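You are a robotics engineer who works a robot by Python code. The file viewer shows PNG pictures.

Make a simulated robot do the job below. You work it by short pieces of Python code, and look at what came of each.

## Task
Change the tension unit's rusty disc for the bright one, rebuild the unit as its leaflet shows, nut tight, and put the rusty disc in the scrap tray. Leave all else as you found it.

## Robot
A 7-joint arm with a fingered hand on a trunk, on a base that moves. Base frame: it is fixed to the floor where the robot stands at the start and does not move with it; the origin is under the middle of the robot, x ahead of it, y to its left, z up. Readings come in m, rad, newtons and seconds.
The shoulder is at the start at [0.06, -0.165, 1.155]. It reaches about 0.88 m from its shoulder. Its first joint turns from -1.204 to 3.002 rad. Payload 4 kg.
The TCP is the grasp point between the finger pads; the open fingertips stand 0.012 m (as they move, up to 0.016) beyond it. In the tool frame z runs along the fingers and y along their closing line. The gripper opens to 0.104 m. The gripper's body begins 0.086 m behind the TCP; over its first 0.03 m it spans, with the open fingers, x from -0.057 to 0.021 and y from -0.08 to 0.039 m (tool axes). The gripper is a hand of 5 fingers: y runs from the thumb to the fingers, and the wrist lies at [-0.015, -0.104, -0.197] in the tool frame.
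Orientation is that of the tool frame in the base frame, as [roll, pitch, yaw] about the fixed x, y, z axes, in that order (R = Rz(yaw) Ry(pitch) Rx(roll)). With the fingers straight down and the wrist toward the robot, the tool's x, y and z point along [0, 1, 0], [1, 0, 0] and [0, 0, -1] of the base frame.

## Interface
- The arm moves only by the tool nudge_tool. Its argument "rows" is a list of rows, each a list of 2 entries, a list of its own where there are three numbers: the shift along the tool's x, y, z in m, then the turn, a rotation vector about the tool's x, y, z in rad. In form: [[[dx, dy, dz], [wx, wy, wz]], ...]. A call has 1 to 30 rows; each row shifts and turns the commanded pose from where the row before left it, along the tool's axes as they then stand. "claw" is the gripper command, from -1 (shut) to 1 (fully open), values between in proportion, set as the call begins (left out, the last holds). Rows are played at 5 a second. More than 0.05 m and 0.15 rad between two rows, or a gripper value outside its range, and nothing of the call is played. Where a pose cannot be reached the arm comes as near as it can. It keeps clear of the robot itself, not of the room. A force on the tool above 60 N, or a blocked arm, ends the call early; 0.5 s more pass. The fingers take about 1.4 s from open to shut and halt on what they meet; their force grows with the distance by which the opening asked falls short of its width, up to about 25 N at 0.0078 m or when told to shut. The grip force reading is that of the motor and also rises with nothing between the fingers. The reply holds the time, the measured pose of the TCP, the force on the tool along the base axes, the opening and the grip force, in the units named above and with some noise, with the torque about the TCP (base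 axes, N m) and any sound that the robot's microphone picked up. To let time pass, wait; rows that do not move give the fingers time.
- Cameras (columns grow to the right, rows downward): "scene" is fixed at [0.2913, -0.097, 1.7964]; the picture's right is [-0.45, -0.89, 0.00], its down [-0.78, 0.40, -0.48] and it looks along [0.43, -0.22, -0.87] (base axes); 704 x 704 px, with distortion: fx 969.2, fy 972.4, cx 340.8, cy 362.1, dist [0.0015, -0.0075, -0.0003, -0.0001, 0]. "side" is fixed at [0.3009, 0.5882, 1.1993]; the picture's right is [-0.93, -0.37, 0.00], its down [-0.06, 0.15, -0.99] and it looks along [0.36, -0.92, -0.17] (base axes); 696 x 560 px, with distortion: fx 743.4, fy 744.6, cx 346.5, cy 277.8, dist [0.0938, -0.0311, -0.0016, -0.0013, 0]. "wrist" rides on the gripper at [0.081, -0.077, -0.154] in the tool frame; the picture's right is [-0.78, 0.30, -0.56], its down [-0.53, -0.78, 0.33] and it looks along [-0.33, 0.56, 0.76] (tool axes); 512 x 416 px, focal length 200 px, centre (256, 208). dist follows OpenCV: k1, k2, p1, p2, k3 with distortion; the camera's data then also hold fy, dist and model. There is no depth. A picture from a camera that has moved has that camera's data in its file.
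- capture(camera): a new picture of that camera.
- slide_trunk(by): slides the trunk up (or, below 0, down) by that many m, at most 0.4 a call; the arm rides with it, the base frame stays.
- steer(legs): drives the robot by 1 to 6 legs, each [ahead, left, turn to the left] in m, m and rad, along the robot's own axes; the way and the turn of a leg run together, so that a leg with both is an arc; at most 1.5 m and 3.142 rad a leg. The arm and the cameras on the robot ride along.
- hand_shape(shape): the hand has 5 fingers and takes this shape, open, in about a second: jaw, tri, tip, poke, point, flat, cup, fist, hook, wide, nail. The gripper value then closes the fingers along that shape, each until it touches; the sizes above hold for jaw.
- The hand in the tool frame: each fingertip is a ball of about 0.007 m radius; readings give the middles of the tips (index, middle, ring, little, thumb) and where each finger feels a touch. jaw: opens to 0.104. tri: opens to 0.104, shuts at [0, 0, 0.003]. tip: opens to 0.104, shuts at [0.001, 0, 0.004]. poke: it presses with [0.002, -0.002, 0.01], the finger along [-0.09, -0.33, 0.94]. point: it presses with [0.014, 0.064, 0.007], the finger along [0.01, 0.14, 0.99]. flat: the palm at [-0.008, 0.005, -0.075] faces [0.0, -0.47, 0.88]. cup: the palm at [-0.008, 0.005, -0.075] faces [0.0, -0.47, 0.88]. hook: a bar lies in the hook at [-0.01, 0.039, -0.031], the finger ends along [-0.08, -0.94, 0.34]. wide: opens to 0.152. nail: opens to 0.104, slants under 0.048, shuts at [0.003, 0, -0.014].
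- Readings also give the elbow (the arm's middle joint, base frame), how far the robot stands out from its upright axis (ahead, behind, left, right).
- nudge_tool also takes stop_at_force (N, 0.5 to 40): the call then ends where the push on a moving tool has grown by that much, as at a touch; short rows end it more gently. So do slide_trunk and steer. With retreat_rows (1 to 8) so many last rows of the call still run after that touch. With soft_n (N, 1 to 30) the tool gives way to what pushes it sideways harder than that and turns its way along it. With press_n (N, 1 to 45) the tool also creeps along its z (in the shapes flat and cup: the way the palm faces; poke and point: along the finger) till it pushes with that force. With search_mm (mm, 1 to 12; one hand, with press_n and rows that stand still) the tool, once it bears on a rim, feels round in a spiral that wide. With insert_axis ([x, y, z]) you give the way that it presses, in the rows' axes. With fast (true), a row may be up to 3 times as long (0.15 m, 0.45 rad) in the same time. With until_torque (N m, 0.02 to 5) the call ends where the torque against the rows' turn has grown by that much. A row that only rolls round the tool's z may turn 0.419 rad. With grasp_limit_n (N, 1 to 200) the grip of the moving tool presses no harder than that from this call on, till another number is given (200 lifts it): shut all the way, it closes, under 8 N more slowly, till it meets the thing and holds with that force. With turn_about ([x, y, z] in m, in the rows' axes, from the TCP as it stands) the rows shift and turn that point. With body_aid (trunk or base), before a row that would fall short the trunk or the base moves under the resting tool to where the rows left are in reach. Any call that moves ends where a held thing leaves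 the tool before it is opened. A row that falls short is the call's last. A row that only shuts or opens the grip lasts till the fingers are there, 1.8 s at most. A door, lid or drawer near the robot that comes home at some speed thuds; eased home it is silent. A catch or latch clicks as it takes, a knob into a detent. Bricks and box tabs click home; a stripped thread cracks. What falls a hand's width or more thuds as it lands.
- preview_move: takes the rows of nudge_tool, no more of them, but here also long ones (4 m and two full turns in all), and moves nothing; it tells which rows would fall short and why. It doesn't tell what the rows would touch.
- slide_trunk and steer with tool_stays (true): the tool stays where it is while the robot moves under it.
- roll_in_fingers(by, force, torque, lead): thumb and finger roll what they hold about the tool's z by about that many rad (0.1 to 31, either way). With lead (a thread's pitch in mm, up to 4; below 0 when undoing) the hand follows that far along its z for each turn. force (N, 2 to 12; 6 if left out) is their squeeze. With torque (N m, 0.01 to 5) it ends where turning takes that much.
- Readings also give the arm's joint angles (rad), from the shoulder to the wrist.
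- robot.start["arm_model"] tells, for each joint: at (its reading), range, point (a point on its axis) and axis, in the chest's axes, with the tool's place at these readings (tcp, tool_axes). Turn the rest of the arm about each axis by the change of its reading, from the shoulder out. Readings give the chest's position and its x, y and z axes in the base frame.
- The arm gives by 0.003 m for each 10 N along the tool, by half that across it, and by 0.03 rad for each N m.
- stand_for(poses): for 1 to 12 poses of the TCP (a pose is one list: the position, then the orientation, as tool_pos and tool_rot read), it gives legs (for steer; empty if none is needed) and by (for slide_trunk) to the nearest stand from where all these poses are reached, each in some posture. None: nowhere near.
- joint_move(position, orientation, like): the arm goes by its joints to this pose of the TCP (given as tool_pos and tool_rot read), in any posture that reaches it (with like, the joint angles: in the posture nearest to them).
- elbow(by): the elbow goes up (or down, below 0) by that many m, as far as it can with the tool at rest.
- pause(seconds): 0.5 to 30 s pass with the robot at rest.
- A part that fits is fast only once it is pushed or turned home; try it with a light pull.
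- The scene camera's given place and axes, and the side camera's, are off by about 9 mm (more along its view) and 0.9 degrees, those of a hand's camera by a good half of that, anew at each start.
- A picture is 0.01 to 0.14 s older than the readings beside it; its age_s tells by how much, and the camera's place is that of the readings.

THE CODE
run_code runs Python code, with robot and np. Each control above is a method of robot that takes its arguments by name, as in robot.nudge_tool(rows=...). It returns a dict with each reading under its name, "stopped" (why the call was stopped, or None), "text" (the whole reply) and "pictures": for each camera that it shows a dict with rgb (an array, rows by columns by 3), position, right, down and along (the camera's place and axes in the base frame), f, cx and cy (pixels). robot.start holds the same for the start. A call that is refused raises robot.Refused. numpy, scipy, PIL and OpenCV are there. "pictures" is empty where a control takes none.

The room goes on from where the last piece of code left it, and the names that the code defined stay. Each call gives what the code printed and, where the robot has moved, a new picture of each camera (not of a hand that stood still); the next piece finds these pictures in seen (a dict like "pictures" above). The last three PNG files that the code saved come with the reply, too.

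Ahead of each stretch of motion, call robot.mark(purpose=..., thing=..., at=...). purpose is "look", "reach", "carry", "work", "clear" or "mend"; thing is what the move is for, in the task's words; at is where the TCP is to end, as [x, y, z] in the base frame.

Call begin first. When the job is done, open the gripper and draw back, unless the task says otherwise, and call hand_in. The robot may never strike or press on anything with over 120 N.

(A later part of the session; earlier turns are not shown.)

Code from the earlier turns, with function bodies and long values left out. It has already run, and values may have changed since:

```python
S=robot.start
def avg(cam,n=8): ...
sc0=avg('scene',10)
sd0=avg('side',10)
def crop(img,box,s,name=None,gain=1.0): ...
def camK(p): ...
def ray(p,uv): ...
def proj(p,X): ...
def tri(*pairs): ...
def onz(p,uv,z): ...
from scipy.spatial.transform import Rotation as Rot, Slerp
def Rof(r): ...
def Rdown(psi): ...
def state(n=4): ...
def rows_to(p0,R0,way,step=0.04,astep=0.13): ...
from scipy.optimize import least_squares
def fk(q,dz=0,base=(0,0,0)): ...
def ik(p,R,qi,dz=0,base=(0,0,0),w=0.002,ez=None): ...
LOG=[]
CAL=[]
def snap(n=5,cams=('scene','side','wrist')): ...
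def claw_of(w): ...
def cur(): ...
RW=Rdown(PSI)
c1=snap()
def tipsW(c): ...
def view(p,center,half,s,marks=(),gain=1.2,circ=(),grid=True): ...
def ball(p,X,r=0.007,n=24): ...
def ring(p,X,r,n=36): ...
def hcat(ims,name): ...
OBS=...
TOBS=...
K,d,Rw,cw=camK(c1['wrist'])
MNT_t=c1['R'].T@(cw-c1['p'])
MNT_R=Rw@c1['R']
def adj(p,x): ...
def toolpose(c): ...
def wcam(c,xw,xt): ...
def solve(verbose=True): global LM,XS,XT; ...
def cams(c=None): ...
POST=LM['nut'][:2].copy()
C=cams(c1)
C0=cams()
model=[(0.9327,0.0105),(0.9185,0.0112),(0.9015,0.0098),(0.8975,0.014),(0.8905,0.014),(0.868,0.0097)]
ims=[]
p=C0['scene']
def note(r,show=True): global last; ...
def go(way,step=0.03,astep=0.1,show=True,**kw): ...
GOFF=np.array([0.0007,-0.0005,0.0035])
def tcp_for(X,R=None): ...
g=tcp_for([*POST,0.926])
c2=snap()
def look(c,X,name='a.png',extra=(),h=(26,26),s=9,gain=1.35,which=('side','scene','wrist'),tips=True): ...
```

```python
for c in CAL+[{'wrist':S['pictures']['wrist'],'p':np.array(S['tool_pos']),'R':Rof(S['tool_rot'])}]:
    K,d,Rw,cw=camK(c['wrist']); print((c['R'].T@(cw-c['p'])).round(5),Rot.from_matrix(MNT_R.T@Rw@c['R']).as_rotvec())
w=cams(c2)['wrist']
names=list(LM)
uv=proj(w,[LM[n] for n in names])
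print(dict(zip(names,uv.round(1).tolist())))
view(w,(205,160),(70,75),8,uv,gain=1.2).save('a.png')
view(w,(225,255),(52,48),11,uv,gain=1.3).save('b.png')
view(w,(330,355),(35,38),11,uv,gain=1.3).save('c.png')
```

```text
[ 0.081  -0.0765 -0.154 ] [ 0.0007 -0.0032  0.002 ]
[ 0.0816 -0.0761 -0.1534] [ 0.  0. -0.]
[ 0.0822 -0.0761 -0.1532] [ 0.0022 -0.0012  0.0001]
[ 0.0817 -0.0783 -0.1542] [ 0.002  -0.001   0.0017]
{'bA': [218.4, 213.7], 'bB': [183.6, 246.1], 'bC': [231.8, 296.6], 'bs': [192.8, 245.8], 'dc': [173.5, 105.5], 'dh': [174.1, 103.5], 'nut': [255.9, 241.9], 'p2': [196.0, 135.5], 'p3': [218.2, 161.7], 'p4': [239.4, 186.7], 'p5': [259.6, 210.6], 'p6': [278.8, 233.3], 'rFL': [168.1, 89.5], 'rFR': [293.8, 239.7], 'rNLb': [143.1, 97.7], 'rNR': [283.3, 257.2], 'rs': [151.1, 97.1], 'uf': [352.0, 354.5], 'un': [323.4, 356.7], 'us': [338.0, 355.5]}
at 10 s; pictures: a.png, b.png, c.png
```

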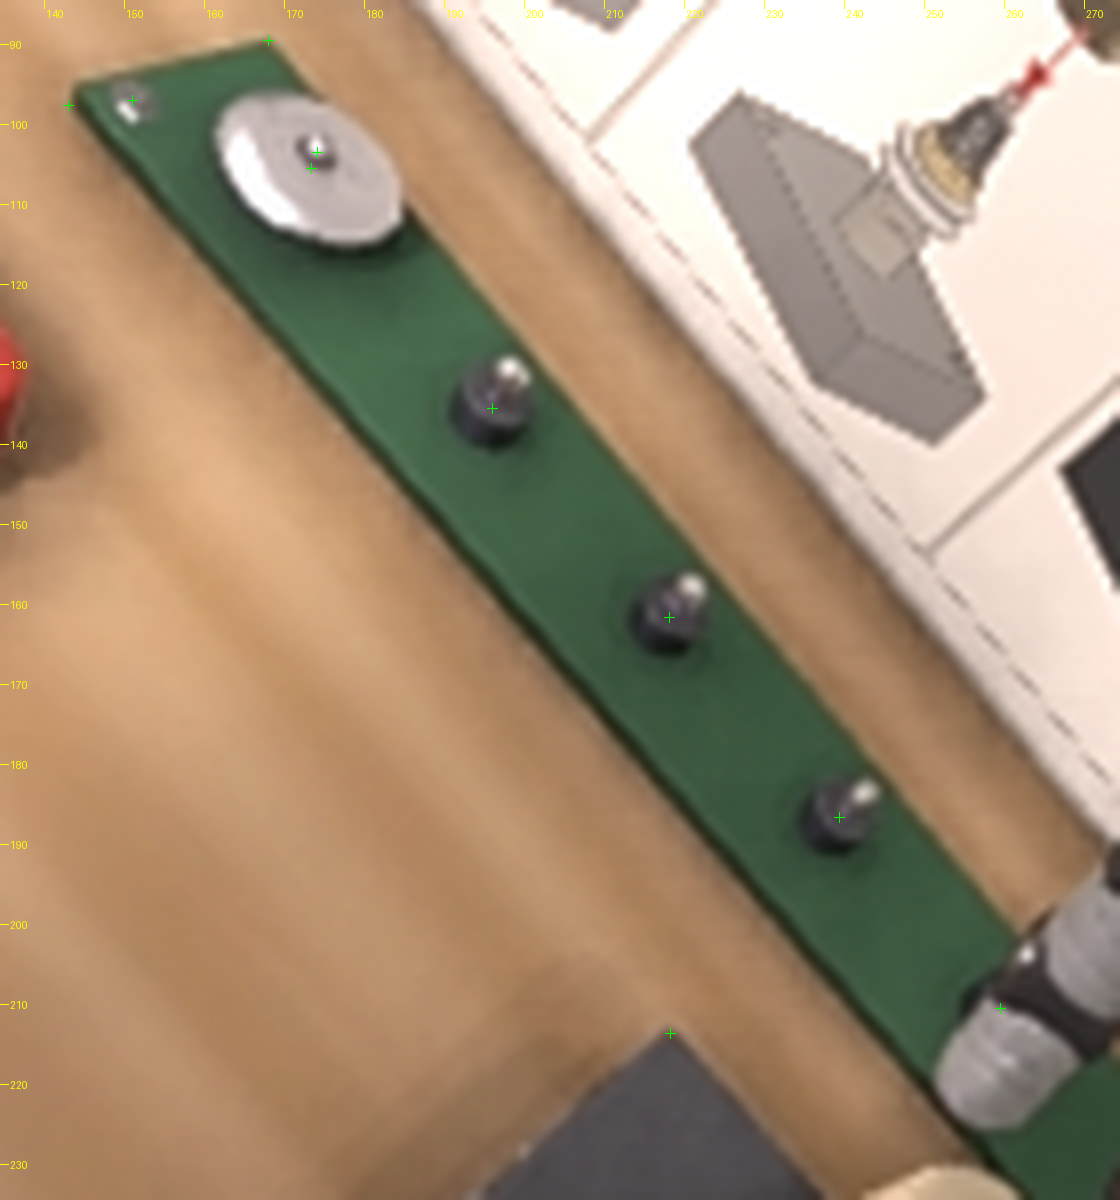

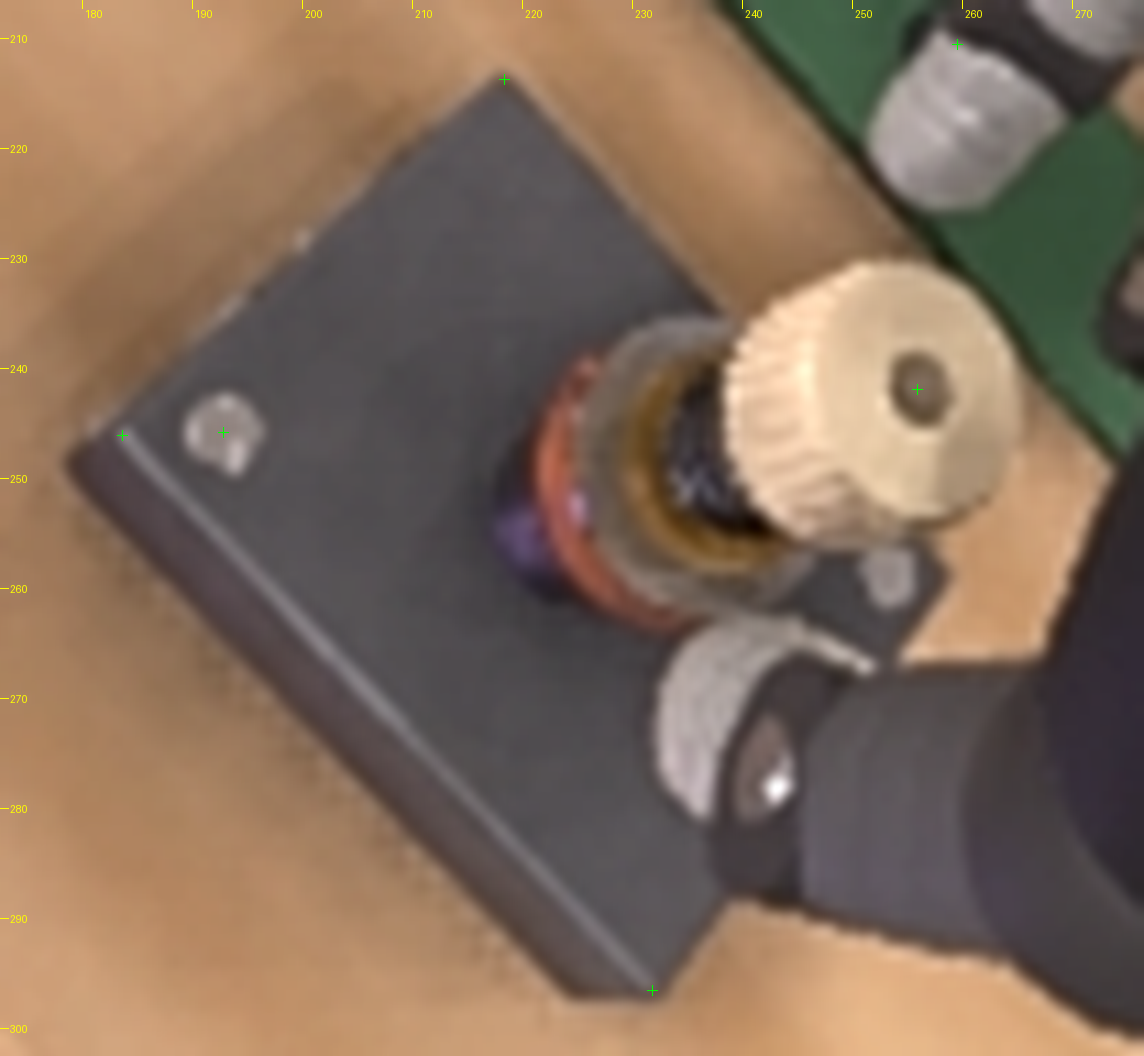

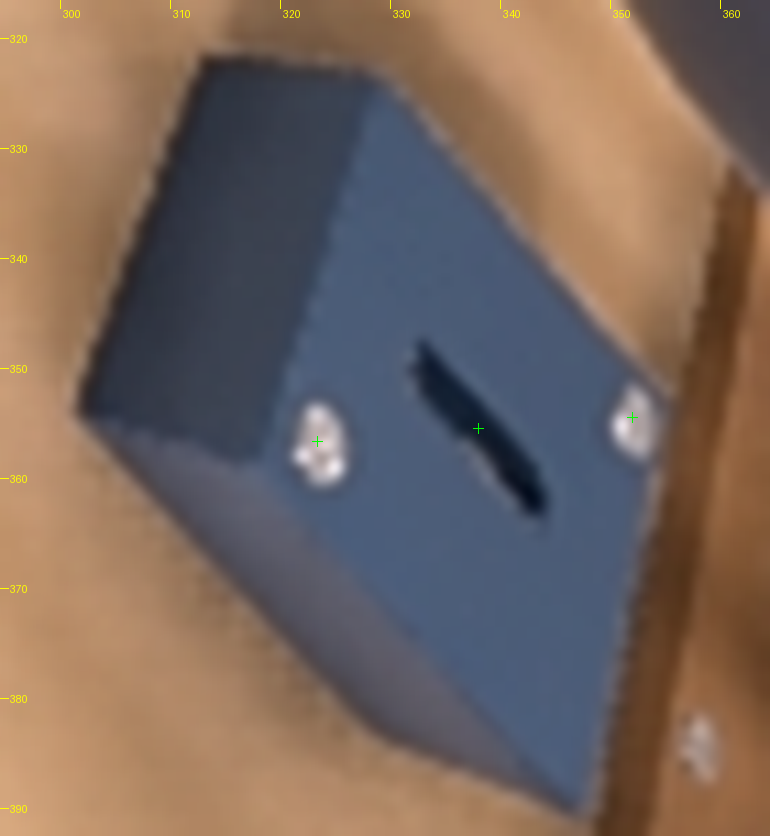

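```python
MS=[]
for c in CAL+[{'wrist':S['pictures']['wrist'],'p':np.array(S['tool_pos']),'R':Rof(S['tool_rot'])}]:
    K,d,Rw,cw=camK(c['wrist']); MS.append((cw,Rw,c['p'],c['R']))
def fitmount():
    global MNT_R,MNT_t
    MNT_R=Rot.from_matrix([Rw@R for cw,Rw,p,R in MS]).mean().as_matrix()
    t=np.array([(Rw.T@MNT_R).T@(cw-p) for cw,Rw,p,R in MS])
    MNT_t=np.clip(t.mean(0),np.array([0.081,-0.077,-0.154])-0.0005,np.array([0.081,-0.077,-0.154])+0.0005)
    return t.mean(0),t.std(0)
print(fitmount(),MNT_t,MNT_R)
def cur():
    return toolpose({'wrist':robot.capture(camera='wrist')['pictures']['wrist']})
_note=note
def note(r,show=True):
    _note(r,show)
    K,d,Rw,cw=camK(robot.capture(camera='wrist')['pictures']['wrist']); MS.append((cw,Rw,np.array(r['tool_pos']),Rof(r['tool_rot'])))
    if show: p,R=cur(); print('fine pose',p,'tilt',Rot.from_matrix(RW.T@R).as_rotvec())
    return r
def tipsW(c):
    p,R=toolpose(c); return p+c['tips']@R.T
OBS[2]={'rFL':(168.0,89.2),'rs':(151.0,97.3),'dh':(173.9,103.5),'dc':(173.3,105.5),'p2':(196.0,135.5),'p3':(218.1,161.7),'p4':(239.2,186.7),'nut':(256.1,241.8),'bs':(192.9,245.8),'bB':(184.0,245.8),'bC':(232.0,296.7),'bA':(218.5,213.4),'un':(323.6,356.9),'uf':(352.1,354.9),'us':(338.0,355.5)}
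TOBS+=[(2,'side',0,(321.3,347.1),.4),(2,'side',4,(361.3,345.6),.4),(2,'scene',0,(354.5,377.6),.5)]
import inspect
src_sig=np.array([.0001]*3+[.0002]*3)
def solve(verbose=True):
    global XS,LM,XT
    names=sorted({k for o in OBS.values() for k in o})
    ids=sorted({k for k in OBS if isinstance(k,int)}|{t[0] for t in TOBS})
    X0=[]
    for n in names:
        prs=[((sc0 if k=='scene' else sd0 if k=='side' else CAL[k]['wrist']),o[n]) for k,o in OBS.items() if n in o]
        X0.append(LM[n] if n in LM else tri(*prs)[0])
    x0=np.concatenate([XS['scene'],XS['side'],XS['wrist'],np.zeros(6*len(ids)),np.ravel(X0)])
    def unpack(x):
        return {'scene':x[:6],'side':x[6:12],'wrist':x[12:18]},{i:x[18+6*j:24+6*j] for j,i in enumerate(ids)},dict(zip(names,x[18+6*len(ids):].reshape(-1,3)))
    def res(x,lab=False):
        xs,xt,L=unpack(x); r=[];lb=[]
        for k,f in (('scene',1),('side',1),('wrist',.55)):
            r.append(xs[k]/(f*np.array([.005,.005,.008,.009,.009,.009]))); lb.append(k)
        cams={'scene':adj(sc0,xs['scene']),'side':adj(sd0,xs['side'])};tp={}
        for i in ids:
            r.append(xt[i]/src_sig); lb.append(('pose',i))
            cams[i],a,b=wcam(CAL[i],xs['wrist'],xt[i]); tp[i]=(a,b)
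        for k,o in OBS.items():
            ns=list(o); e=(np.atleast_2d(proj(cams[k],[L[n] for n in ns]))-np.array([o[n] for n in ns]))/0.25
            for n,ee in zip(ns,e): r.append(ee); lb.append((k,n))
        for i,cam,f,uv,s in TOBS:
            X=tp[i][0]+tp[i][1]@CAL[i]['tips'][f]
            r.append((proj(cams[i if cam=='wrist' else cam],X)-uv)/s); lb.append((i,cam,f))
        pg=np.array([L['p%d'%i] for i in range(2,7)])
        r.append(np.diff(pg,2,axis=0).ravel()/0.0001); lb.append('line')
        r.append(np.array([pg[0,2]-pg[4,2],L['rFL'][2]-L['rFR'][2],L['rNR'][2]-L['rFR'][2],L['un'][2]-L['uf'][2],L['bB'][2]-L['bC'][2]])/0.0002); lb.append('level')
        p1=2*pg[0]-pg[1]; r.append((L['dc'][:2]-p1[:2])/0.0006); r.append((L['dc'][:2]-L['dh'][:2])/0.0003); lb+=['d1','d2']
        return (r,lb) if lab else np.concatenate(r)
    s=least_squares(res,x0,x_scale=0.001,loss='soft_l1',f_scale=1.5,max_nfev=15)
    XS,XT,LM=unpack(s.x)
    C=np.linalg.inv(s.jac.T@s.jac); sd=unpack(np.sqrt(np.diag(C)))[2]
    if verbose:
        print('cost',s.cost,len(s.fun)-len(s.x),XS)
        for r_,l in zip(*res(s.x,True)):
            if np.abs(r_).max()>1.8: print('  big',l,r_.round(1))
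        for n in names: print(n,LM[n],(sd[n]*1000).round(2))
solve()
POST=LM['nut'][:2].copy()
p,R=cur(); print('tool',p,'nut in tool',R.T@(np.r_[POST,0.926]-p))
```

```text
(array([ 0.0816, -0.0767, -0.1537]), array([0.0003, 0.0008, 0.0004])) [ 0.0815 -0.0767 -0.1537] [[-0.7756  0.2959 -0.5576]
 [-0.5351 -0.7768  0.332 ]
 [-0.3349  0.5559  0.7608]]
cost 43.012418091281056 142 {'scene': array([-0.0022, -0.0034, -0.0019, -0.0071, -0.0098,  0.0102]), 'side': array([ 0.0006,  0.0032, -0.0051,  0.0027,  0.0025, -0.0073]), 'wrist': array([ 0.0009,  0.0029,  0.0002,  0.0019, -0.0088, -0.0035])}
  big ('side', 'rs') [2.2 1.9]
  big (0, 'rs') [ 1.9 -2.3]
  big (0, 'side', 0) [0.4 2.6]
bA [ 0.7072 -0.3034  0.8673] [0.43 0.42 0.56]
bB [ 0.65   -0.3104  0.8676] [0.46 0.45 0.63]
bC [ 0.6585 -0.387   0.8676] [0.45 0.51 0.6 ]
bs [ 0.6575 -0.316   0.8684] [0.41 0.44 0.54]
dc [ 0.7519 -0.1506  0.8633] [0.61 0.61 0.61]
dh [ 0.7519 -0.1505  0.8669] [0.61 0.6  0.59]
nut [ 0.6824 -0.3453  0.9324] [0.39 0.39 0.51]
p2 [ 0.7575 -0.1965  0.8584] [0.54 0.53 0.54]
p3 [ 0.7627 -0.2425  0.8584] [0.46 0.46 0.53]
p4 [ 0.7679 -0.2885  0.8584] [0.41 0.42 0.53]
p5 [ 0.7731 -0.3346  0.8583] [0.42 0.41 0.53]
p6 [ 0.7783 -0.3806  0.8584] [0.49 0.45 0.54]
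rFL [ 0.7685 -0.1186  0.8537] [0.7  0.67 0.6 ]
rFR [ 0.8013 -0.4082  0.8538] [0.62 0.58 0.6 ]
rNLb [ 0.7291 -0.1231  0.8496] [0.73 0.7  0.65]
rNR [ 0.7619 -0.4126  0.8537] [0.57 0.58 0.61]
rs [ 0.7362 -0.128   0.8549] [0.68 0.67 0.68]
uf [ 0.7406 -0.572   0.8789] [0.87 0.93 0.66]
un [ 0.7011 -0.5257  0.8788] [0.72 0.82 0.65]
us [ 0.7206 -0.5484  0.8785] [0.8  0.91 0.74]
tool [ 0.6818 -0.3445  0.9298] nut in tool [-0.001   0.0002  0.0038]
at 10 s; pictures: none, as the robot has not moved
```

```python
g=tcp_for([*POST,0.9255])
r=go([g],claw=claw_of(0.028))
robot.mark(purpose='work',thing="the tension unit's nut",at=(g+[0,0,0.001]).tolist())
r=note(robot.roll_in_fingers(by=-6.3,lead=-1.0))
c3=snap()
look(c3,[*POST,0.92],h=(32,32),s=8,extra=[([*POST,0.9324],0.0105)])
```

```text
time_s: 10.9
tool_pos: [0.6826, -0.345, 0.9307]
tool_rot: [3.141, 0.005, 2.011]
force: [-0.4, 0.0, 0.4]
torque: [0.03, 0.01, -0.02]
opening: 0.0284
grasp_force: 0.0
fingertips: [[0.0012, 0.0178, 0.0042], [-0.0088, -0.0036, -0.0488], [-0.0253, -0.0069, -0.0551], [-0.0362, -0.0089, -0.0624], [-0.001, -0.0207, 0.0025]]
joint angles: [1.557, 0.846, -1.641, 1.951, -2.072, 1.018, -2.327]
joints allow a turn about the tool's z of: [5.76, -0.349]
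fine pose [ 0.6828 -0.3455  0.9305] tilt [-0.003  -0.0042 -0.0049]
time_s: 44.4
tool_pos: [0.6816, -0.3447, 0.9291]
tool_rot: [3.137, 0.004, 2.017]
force: [0.5, -0.8, 0.9]
mean force: [-0.12, -0.06, -0.27]
torque: [-0.01, 0.02, 0.02]
opening: 0.0263
grasp_force: 0.0
fingertips: [[0.0008, 0.0207, 0.0037], [-0.0077, -0.0033, -0.0465], [-0.0253, -0.0069, -0.0551], [-0.0362, -0.0089, -0.0624], [-0.0006, -0.0218, 0.003]]
joint angles: [1.883, 0.785, -2.049, 1.958, -2.011, 0.796, -2.187]
fingers rolled: -6.283
strokes: 3
fine pose [ 0.6823 -0.3445  0.931 ] tilt [-0.0043 -0.0029 -0.0091]
at 44 s; pictures: scene, wrist, side, a.png
```

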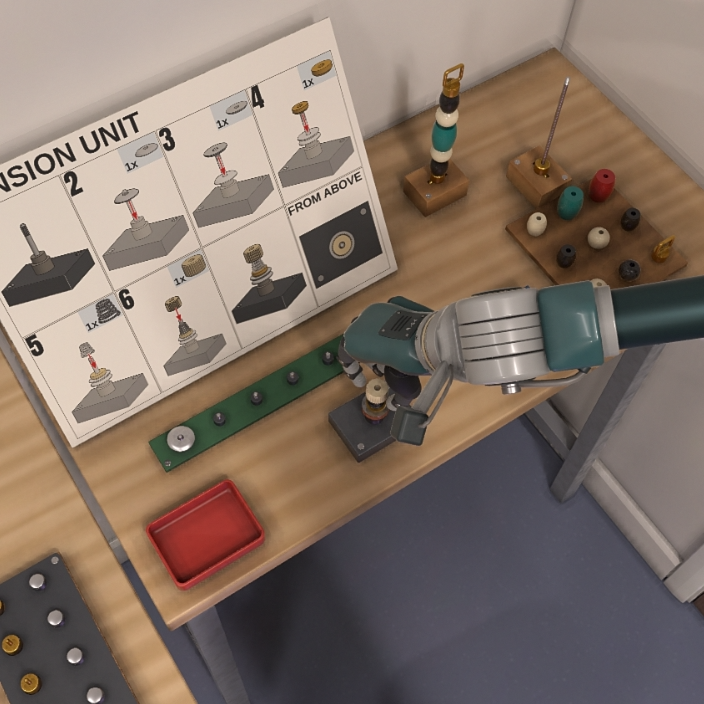

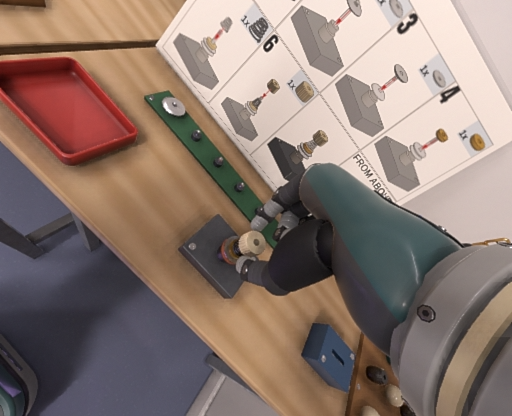

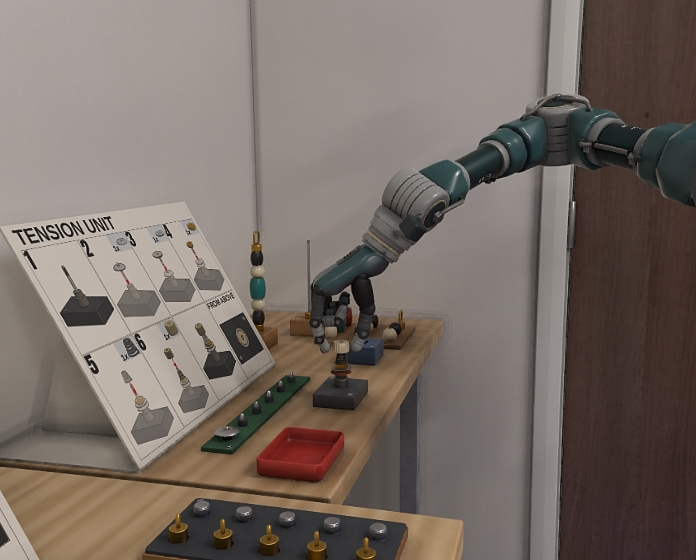

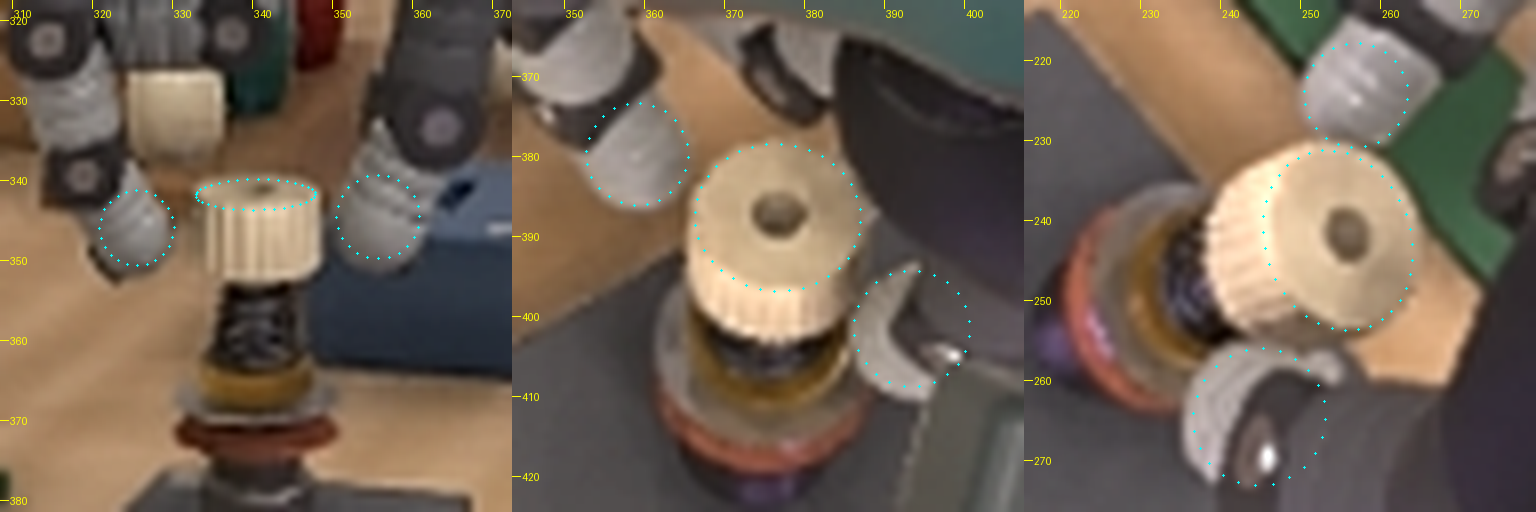

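```python
print(last['text'])
def blob(p,uv,r,dark=True,ch=None):
    im=p['rgb'].astype(float); g=im.mean(2) if ch is None else im[...,ch]
    u,v=uv
    for it in range(4):
        yy,xx=np.mgrid[int(v)-r-2:int(v)+r+3,int(u)-r-2:int(u)+r+3]
        d=np.hypot(xx-u,yy-v); a=g[yy,xx]
        bg=np.median(a[(d>r-0.7)&(d<r+0.7)])
        w=(bg-a) if dark else (a-bg)
        w=np.clip(w/np.max(w[d<r])-0.25,0,0.35)*(d<r)
        u,v=(w*xx).sum()/w.sum(),(w*yy).sum()/w.sum()
    return np.array([u,v])
for c in (c2,c3):
    Cc=cams(c)
    a=blob(Cc['scene'],(376.8,387.5),5); b=blob(Cc['wrist'],proj(Cc['wrist'],LM['nut']),5)
    out=[]
    for p,uv in ((Cc['scene'],a),(Cc['wrist'],b)):
        o,v=ray(p,uv); t=((POST-o[:2])@v[:2])/(v[:2]@v[:2]); out.append((o+t*v))
    col=c['side']['rgb'][:,338:344].astype(float).mean((1,2))
    print(a,b,out,col[349:358].round())
```

```text
time_s: 44.4
tool_pos: [0.6816, -0.3447, 0.9291]
tool_rot: [3.137, 0.004, 2.017]
force: [0.5, -0.8, 0.9]
mean force: [-0.12, -0.06, -0.27]
torque: [-0.01, 0.02, 0.02]
opening: 0.0263
grasp_force: 0.0
shape: tip
fingertips: [[0.0008, 0.0207, 0.0037], [-0.0077, -0.0033, -0.0465], [-0.0253, -0.0069, -0.0551], [-0.0362, -0.0089, -0.0624], [-0.0006, -0.0218, 0.003]]
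joint angles: [1.883, 0.785, -2.049, 1.958, -2.011, 0.796, -2.187]
elbow: [0.434, -0.6637, 1.226]
trunk travel left (down, up): [-0.652, 0.258]
robot x, y, heading: [0.1268, -0.2719, 0.0]
stands out: [0.601, 0.24, 0.24, 0.471]
chest position: [0.1328, -0.2736, 1.1566]
chest axes: [[1.0, 0.0019, -0.0026], [-0.0019, 1.0, 0.0025], [0.0026, -0.0025, 1.0]]
fingers rolled: -6.283
strokes: 3
[376.9664 387.9444] [256.1998 241.9362] [array([ 0.6823, -0.3455,  0.9319]), array([ 0.6824, -0.3454,  0.9325])] [123. 121. 119. 118. 118.  42.  23.  29.  38.]
[376.97   387.5869] [256.1433 242.0246] [array([ 0.6823, -0.3455,  0.9326]), array([ 0.6824, -0.3454,  0.9342])] [123. 121. 121. 123.  64.  15.  26.  46.  30.]
at 44 s; pictures: none, as the robot has not moved
```

```python
robot.mark(purpose='work',thing="the tension unit's nut",at=(g+[0,0,0.007]).tolist())
r=note(robot.roll_in_fingers(by=-31,lead=-1.0))
c4=snap()
look(c4,[*POST,0.925],h=(32,32),s=8,extra=[([*POST,0.9324],0.0105)])
```

```text
time_s: 117.2
tool_pos: [0.683, -0.3441, 0.9338]
tool_rot: [-3.14, 0.005, 2.028]
force: [0.8, -0.5, 0.2]
mean force: [-0.06, -0.11, 0.06]
torque: [-0.04, 0.0, 0.02]
opening: 0.0231
grasp_force: 0.1
fingertips: [[-0.0001, 0.0196, 0.0043], [-0.0084, -0.0038, -0.0479], [-0.0253, -0.0069, -0.0551], [-0.0362, -0.0089, -0.0624], [-0.0005, -0.0204, 0.003]]
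joint angles: [1.88, 0.787, -2.035, 1.951, -1.984, 0.805, -2.22]
fingers rolled: -15.708
strokes: 6
fine pose [ 0.6829 -0.3445  0.9333] tilt [-0.     -0.0041 -0.0203]
at 117 s; pictures: scene, wrist, side, a.png
```

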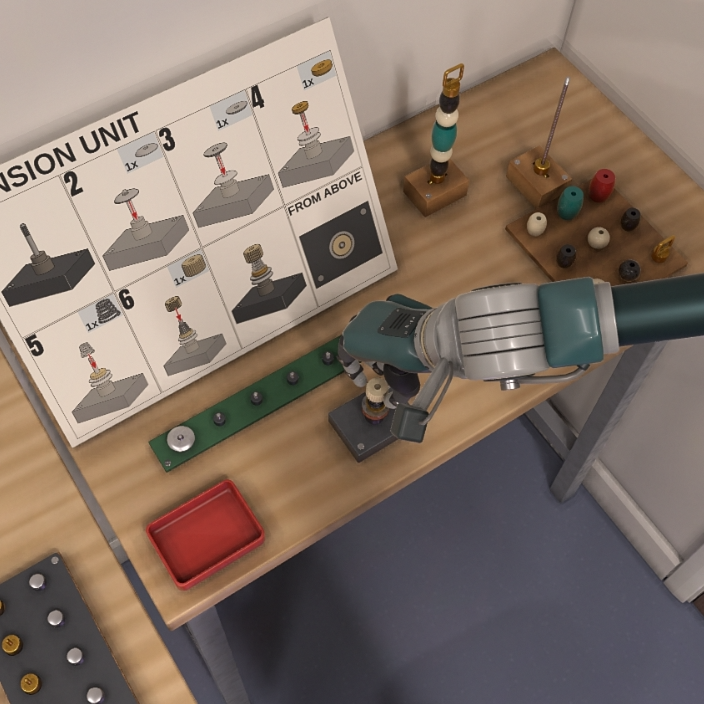

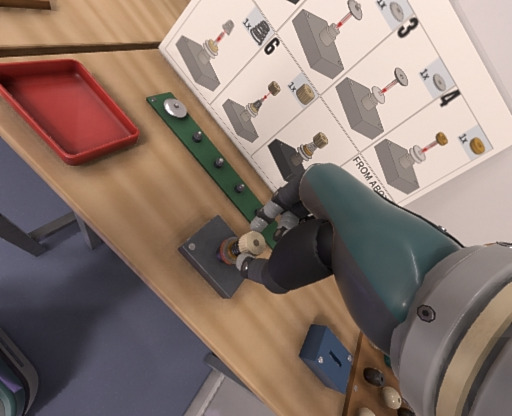

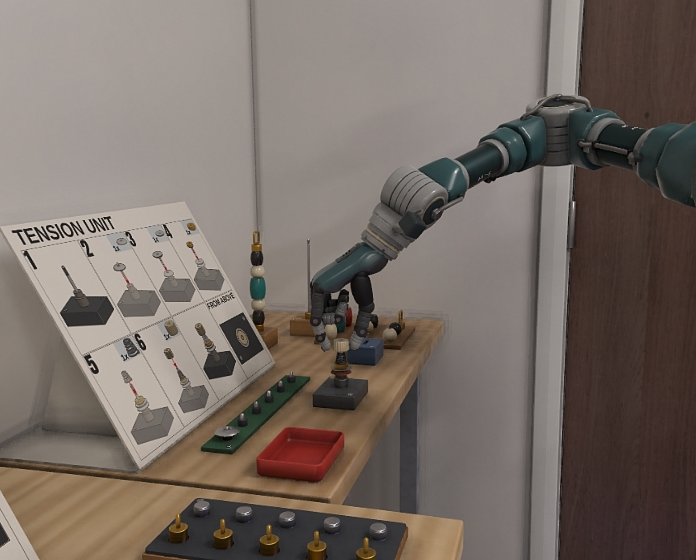

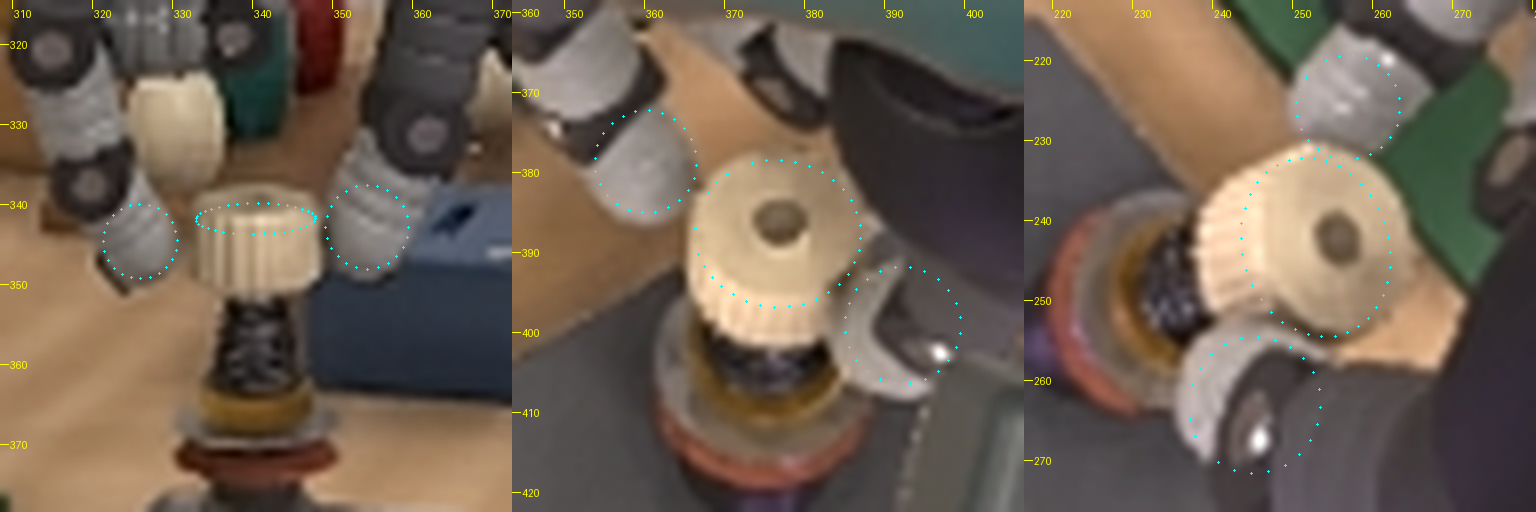

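```python
r=note(robot.roll_in_fingers(by=-31,lead=-1.0))
c5=snap()
look(c5,[*POST,0.925],h=(32,32),s=8,extra=[([*POST,0.9324],0.0105)])
```

```text
time_s: 147.8
tool_pos: [0.6832, -0.3451, 0.9404]
tool_rot: [-3.14, 0.011, 2.026]
force: [0.0, 0.5, -0.1]
torque: [0.03, 0.04, -0.03]
opening: 0.018
grasp_force: 8.4
fingertips: [[0.0013, 0.0151, 0.0041], [-0.0083, -0.0026, -0.0589], [-0.0248, -0.0045, -0.0658], [-0.0373, -0.0063, -0.0707], [-0.0005, -0.0167, 0.003]]
touch: [[0.0011, 0.0094, 0.0043], -, -, -, [0.0006, -0.0113, 0.003]]
joint angles: [1.902, 0.782, -2.042, 1.951, -1.967, 0.81, -2.225]
fingers rolled: -6.283
strokes: 3
stopped: it has come off its thread and is still held
STOPPED: it has come off its thread and is still held
fine pose [ 0.682  -0.3452  0.9402] tilt [ 0.0021 -0.0107 -0.0187]
at 148 s; pictures: scene, wrist, side, a.png
```

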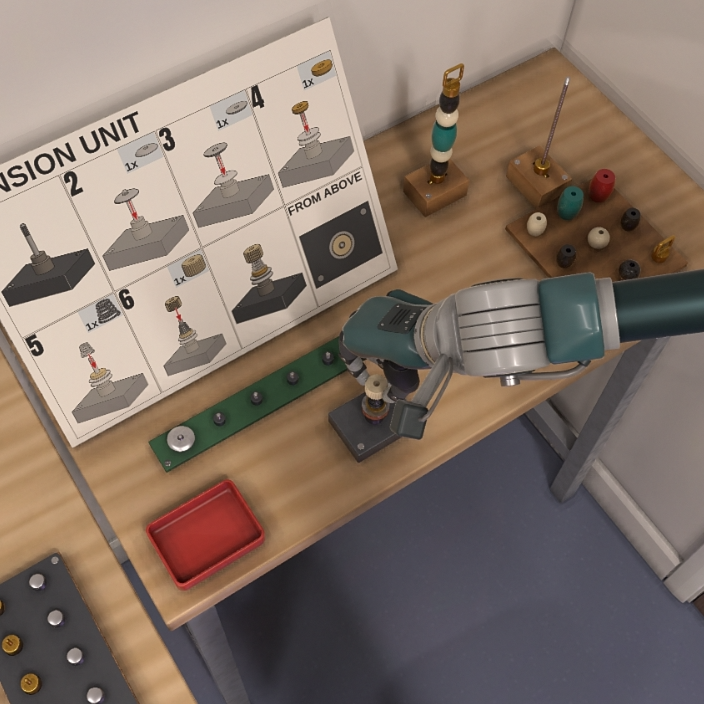

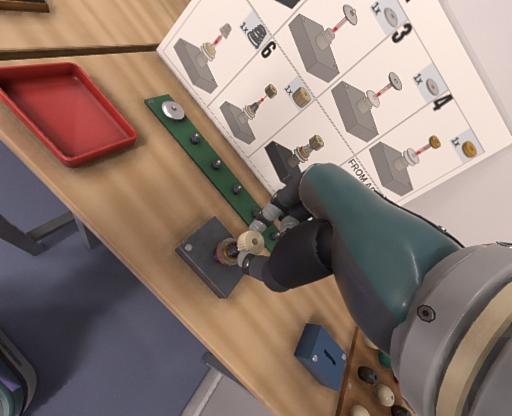

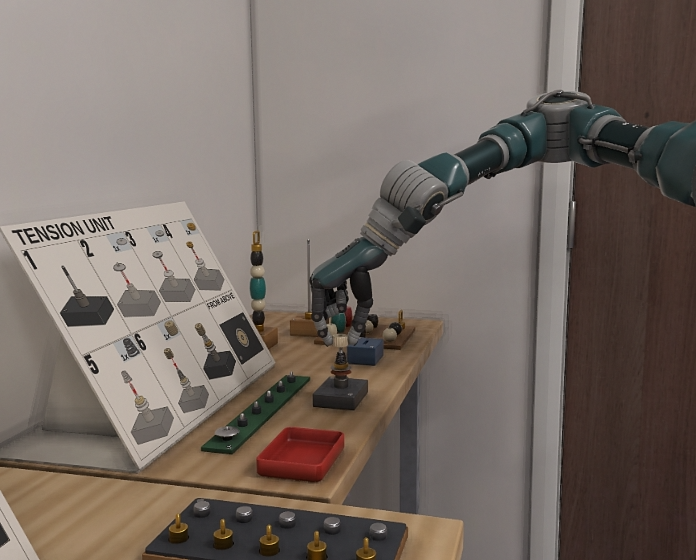

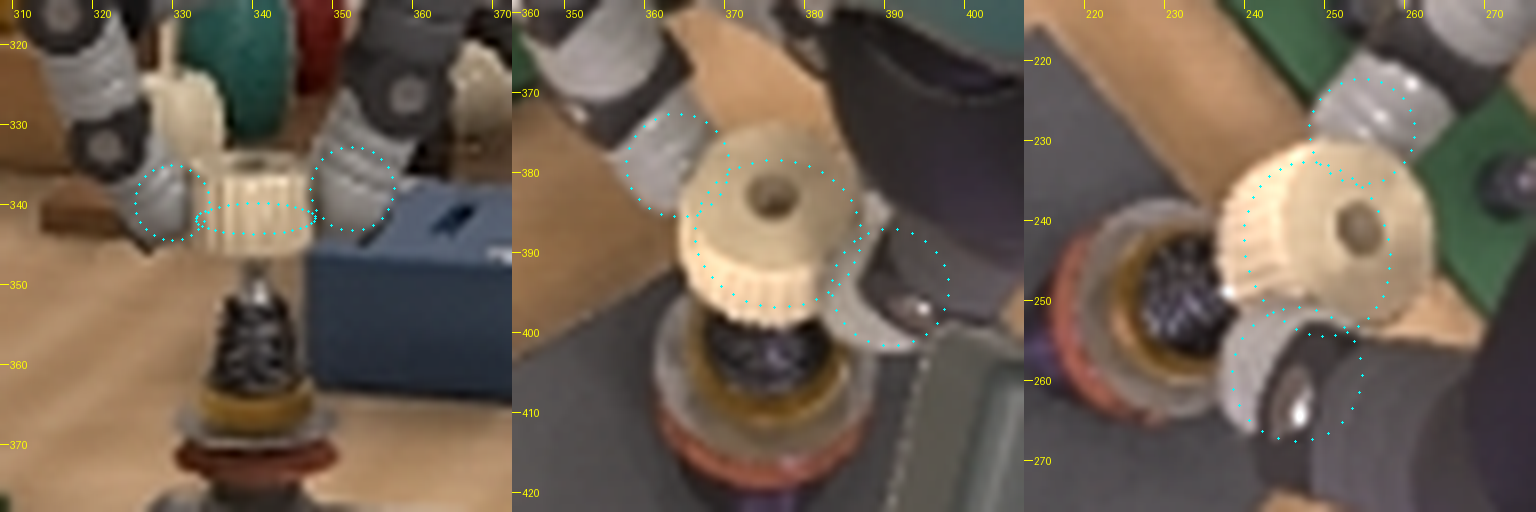

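```python
Cc=cams(c5)
a=blob(Cc['scene'],(376,382.7),5); b=blob(Cc['wrist'],(254.4,241),5)
print(a,b)
X,e=tri((Cc['scene'],a),(Cc['wrist'],b),(Cc['side'],(339.7,335.0))); print(X,e)
p,R=cur(); print('nut top in tool',R.T@(X-p))
look(c5,X-[0,0,0.012],h=(18,28),s=14,extra=[(X,0.0108),(X-[0,0,0.014],0.0108)],tips=False)
p=cams()['side']
ims=[view(p,proj(p,LM[k]+[0,0,0.004]),(10,14),18,circ=[ring(p,np.r_[LM[k][:2],z],r_,18) for z,r_ in ((0.8537,0.0062),(0.8627,0.0062),(0.8707,0.002))],gain=1.5) for k in ('p2','p4','p5','p6')]
hcat(ims,'b.png')
```

```text
[376.5003 383.0098] [254.5984 241.4505]
[ 0.6828 -0.3449  0.942 ] [0.00012269847767522188, 0.0006765717980543737, 0.000582755946444095]
nut top in tool [-0.0001  0.0009 -0.0018]
at 148 s; pictures: a.png, b.png
```

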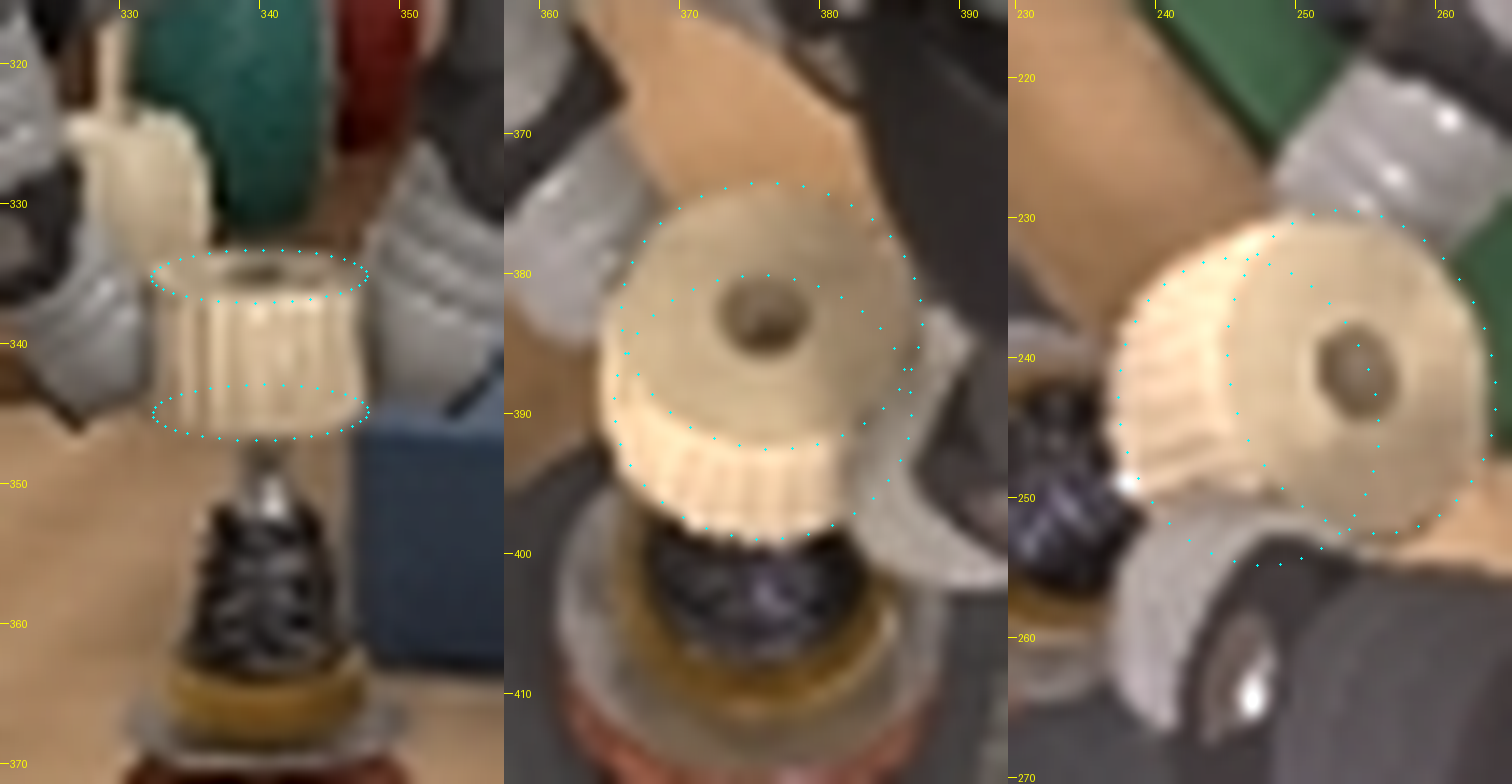

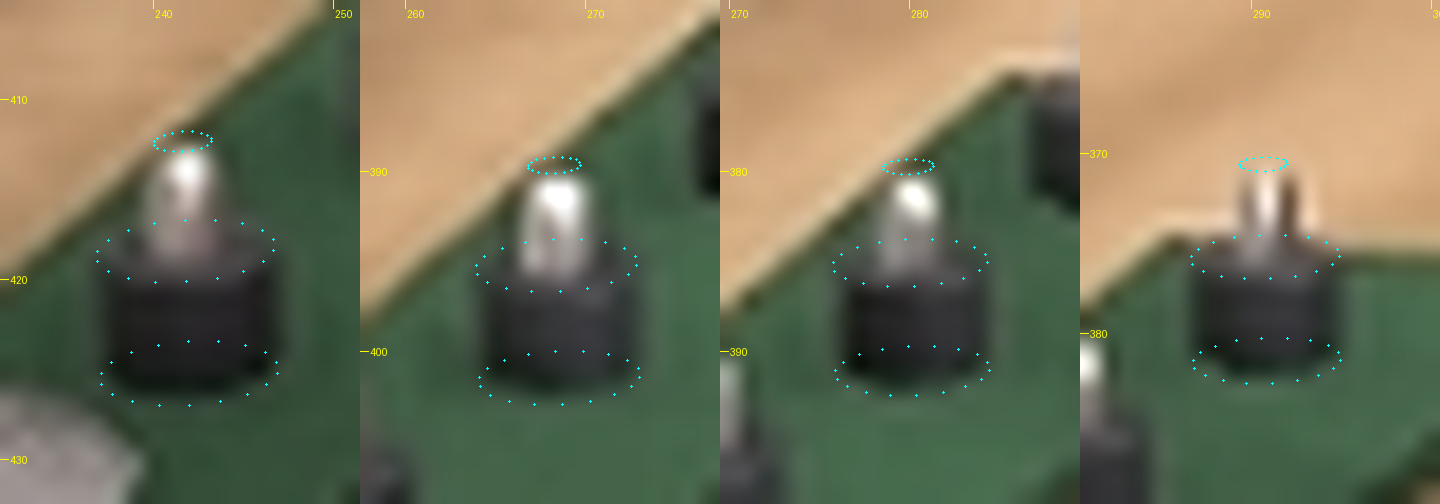

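```python
PEG={i:LM['p%d'%i][:2].copy() for i in range(2,7)}; PEG[1]=LM['dc'][:2].copy()
ZC=0.862
NUTB=np.array([0.0001,0.0009,0.0122])   # nut bottom centre in tool
def tcp_of(X,off,R=None): return np.array(X)-(RW if R is None else R)@off
p,R=cur()
end=tcp_of([*PEG[6],ZC],NUTB); hov=end+[0,0,0.012]
robot.mark(purpose='carry',thing="the nut, to a peg of the rack",at=end.tolist())
up=p+[0,0,0.014]
mid=np.r_[up[:2]*0.45+hov[:2]*0.55,up[2]-0.004]
r=go([up,mid,hov+[-0.004,0.0015,0.02],hov],step=0.016)
c6=snap()
p,R=cur(); B=p+R@NUTB; print('nut bottom',B,'peg',PEG[6])
look(c6,B,h=(22,24),s=11,extra=[(B,0.0108),(B+[0,0,0.014],0.0108),(np.r_[PEG[6],ZC],0.006)],tips=False)
```

```text
time_s: 150.6
tool_pos: [0.7774, -0.3806, 0.887]
tool_rot: [3.137, 0.005, 2.008]
force: [-0.4, -0.6, 0.7]
torque: [-0.03, 0.04, 0.04]
opening: 0.0152
grasp_force: 25.4
fingertips: [[0.0013, 0.0151, 0.0041], [-0.0081, -0.002, -0.0577], [-0.0246, -0.0036, -0.066], [-0.0373, -0.0063, -0.0707], [0.0008, -0.0144, 0.0013]]
touch: [[0.0011, 0.0105, 0.004], -, -, -, [0.0012, -0.0117, 0.0028]]
joint angles: [1.735, 0.689, -2.04, 1.546, -1.808, 0.632, -2.538]
joints allow a turn about the tool's z of: [2.618, -0.175]
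fine pose [ 0.7777 -0.3819  0.8864] tilt [-0.0004 -0.0022 -0.0007]
nut bottom [ 0.7785 -0.3815  0.8742] peg [ 0.7783 -0.3806]
at 151 s; pictures: scene, wrist, side, a.png
```

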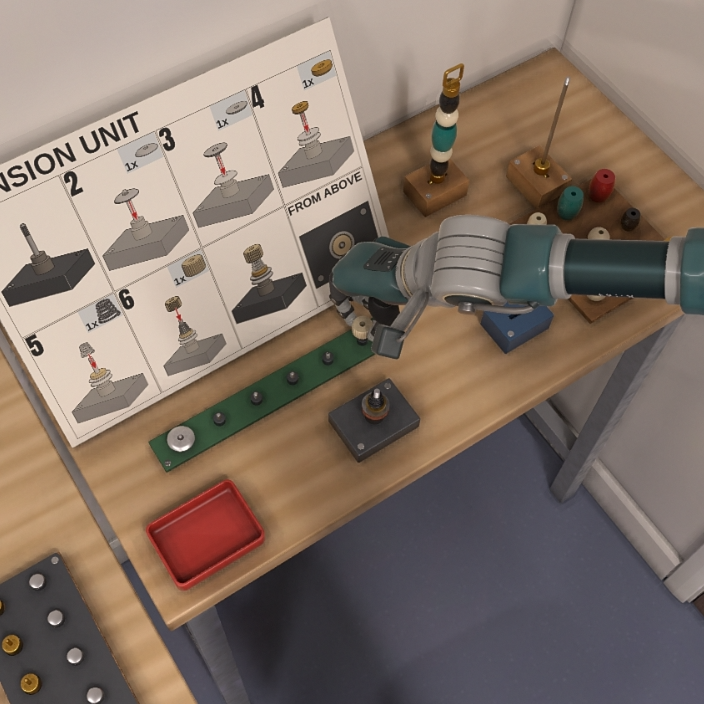

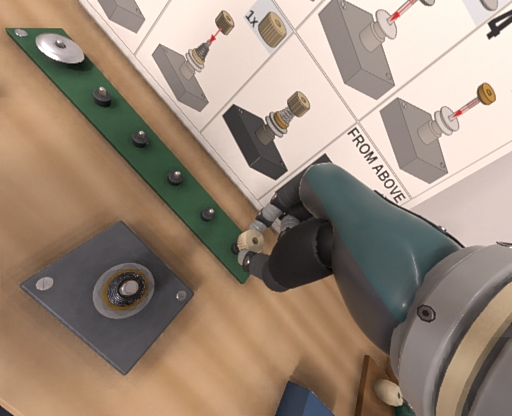

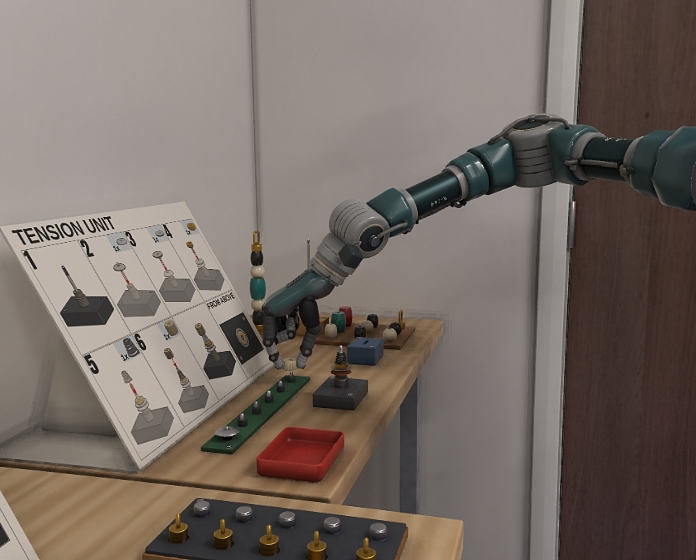

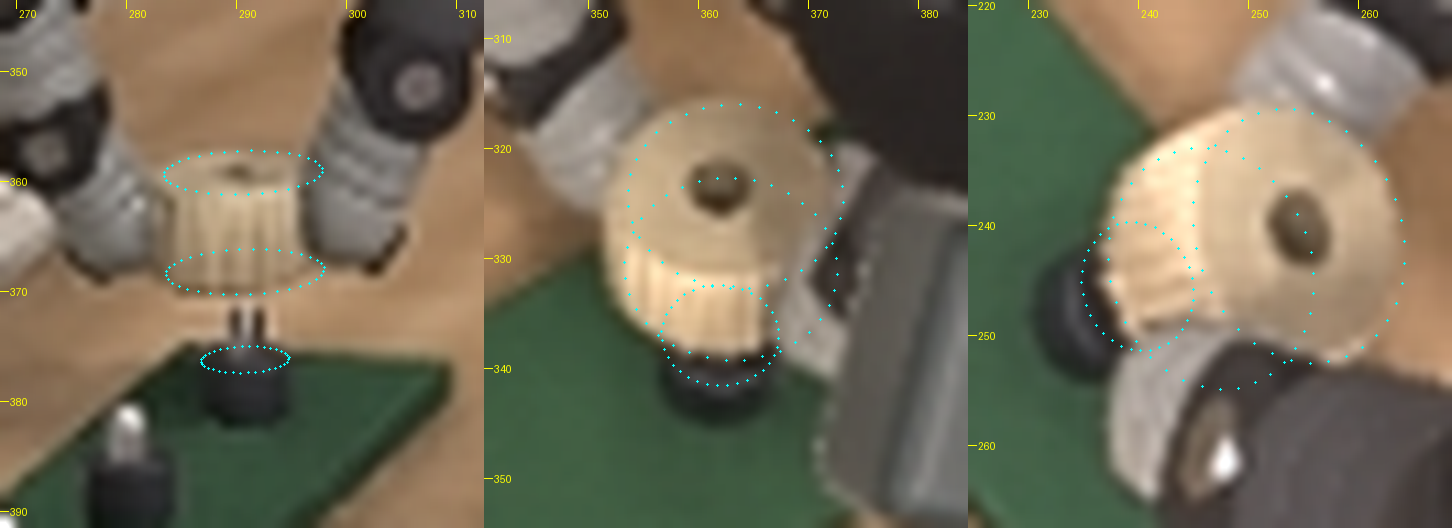

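```python
w=cams(c6)['wrist']; names=list(LM)
uv=proj(w,[LM[n] for n in names])
print(dict(zip(names,uv.round(1).tolist())))
view(w,(85,85),(82,65),7,uv,gain=1.2).save('a.png')
view(w,(190,200),(70,75),8,uv,gain=1.3).save('b.png')
view(w,(108,297),(92,80),6.5,uv,gain=1.3).save('c.png')
Cc=cams(c6)
a=blob(Cc['scene'],(362,323.5),5); b=blob(Cc['wrist'],(254.5,240.3),5); s_=blob(Cc['side'],(290,359.2),2)
X,e=tri((Cc['scene'],a),(Cc['wrist'],b),(Cc['side'],s_)); print(a,b,s_,X,e)
p,R=cur(); print('nut top in tool',R.T@(X-p))
```

```text
{'bA': [122.0, 218.9], 'bB': [25.6, 281.4], 'bC': [126.6, 368.7], 'bs': [48.6, 279.6], 'dc': [62.3, 47.7], 'dh': [61.5, 43.5], 'nut': [133.2, 282.6], 'p2': [103.9, 97.4], 'p3': [141.2, 138.7], 'p4': [175.8, 177.1], 'p5': [208.1, 212.8], 'p6': [238.2, 246.2], 'rFL': [63.3, 27.9], 'rFR': [263.3, 254.0], 'rNLb': [9.0, 32.9], 'rNR': [244.0, 281.9], 'rs': [22.8, 32.5], 'uf': [345.4, 434.0], 'un': [297.2, 452.8], 'us': [322.5, 442.2]}
[362.4304 323.63  ] [254.6874 240.5319] [290.3643 359.2046] [ 0.779  -0.3811  0.8882] [0.0007077537838214168, 0.0004828167460949452, 0.0002450128390685904]
nut top in tool [ 0.0002  0.0015 -0.0018]
at 151 s; pictures: a.png, b.png, c.png
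```

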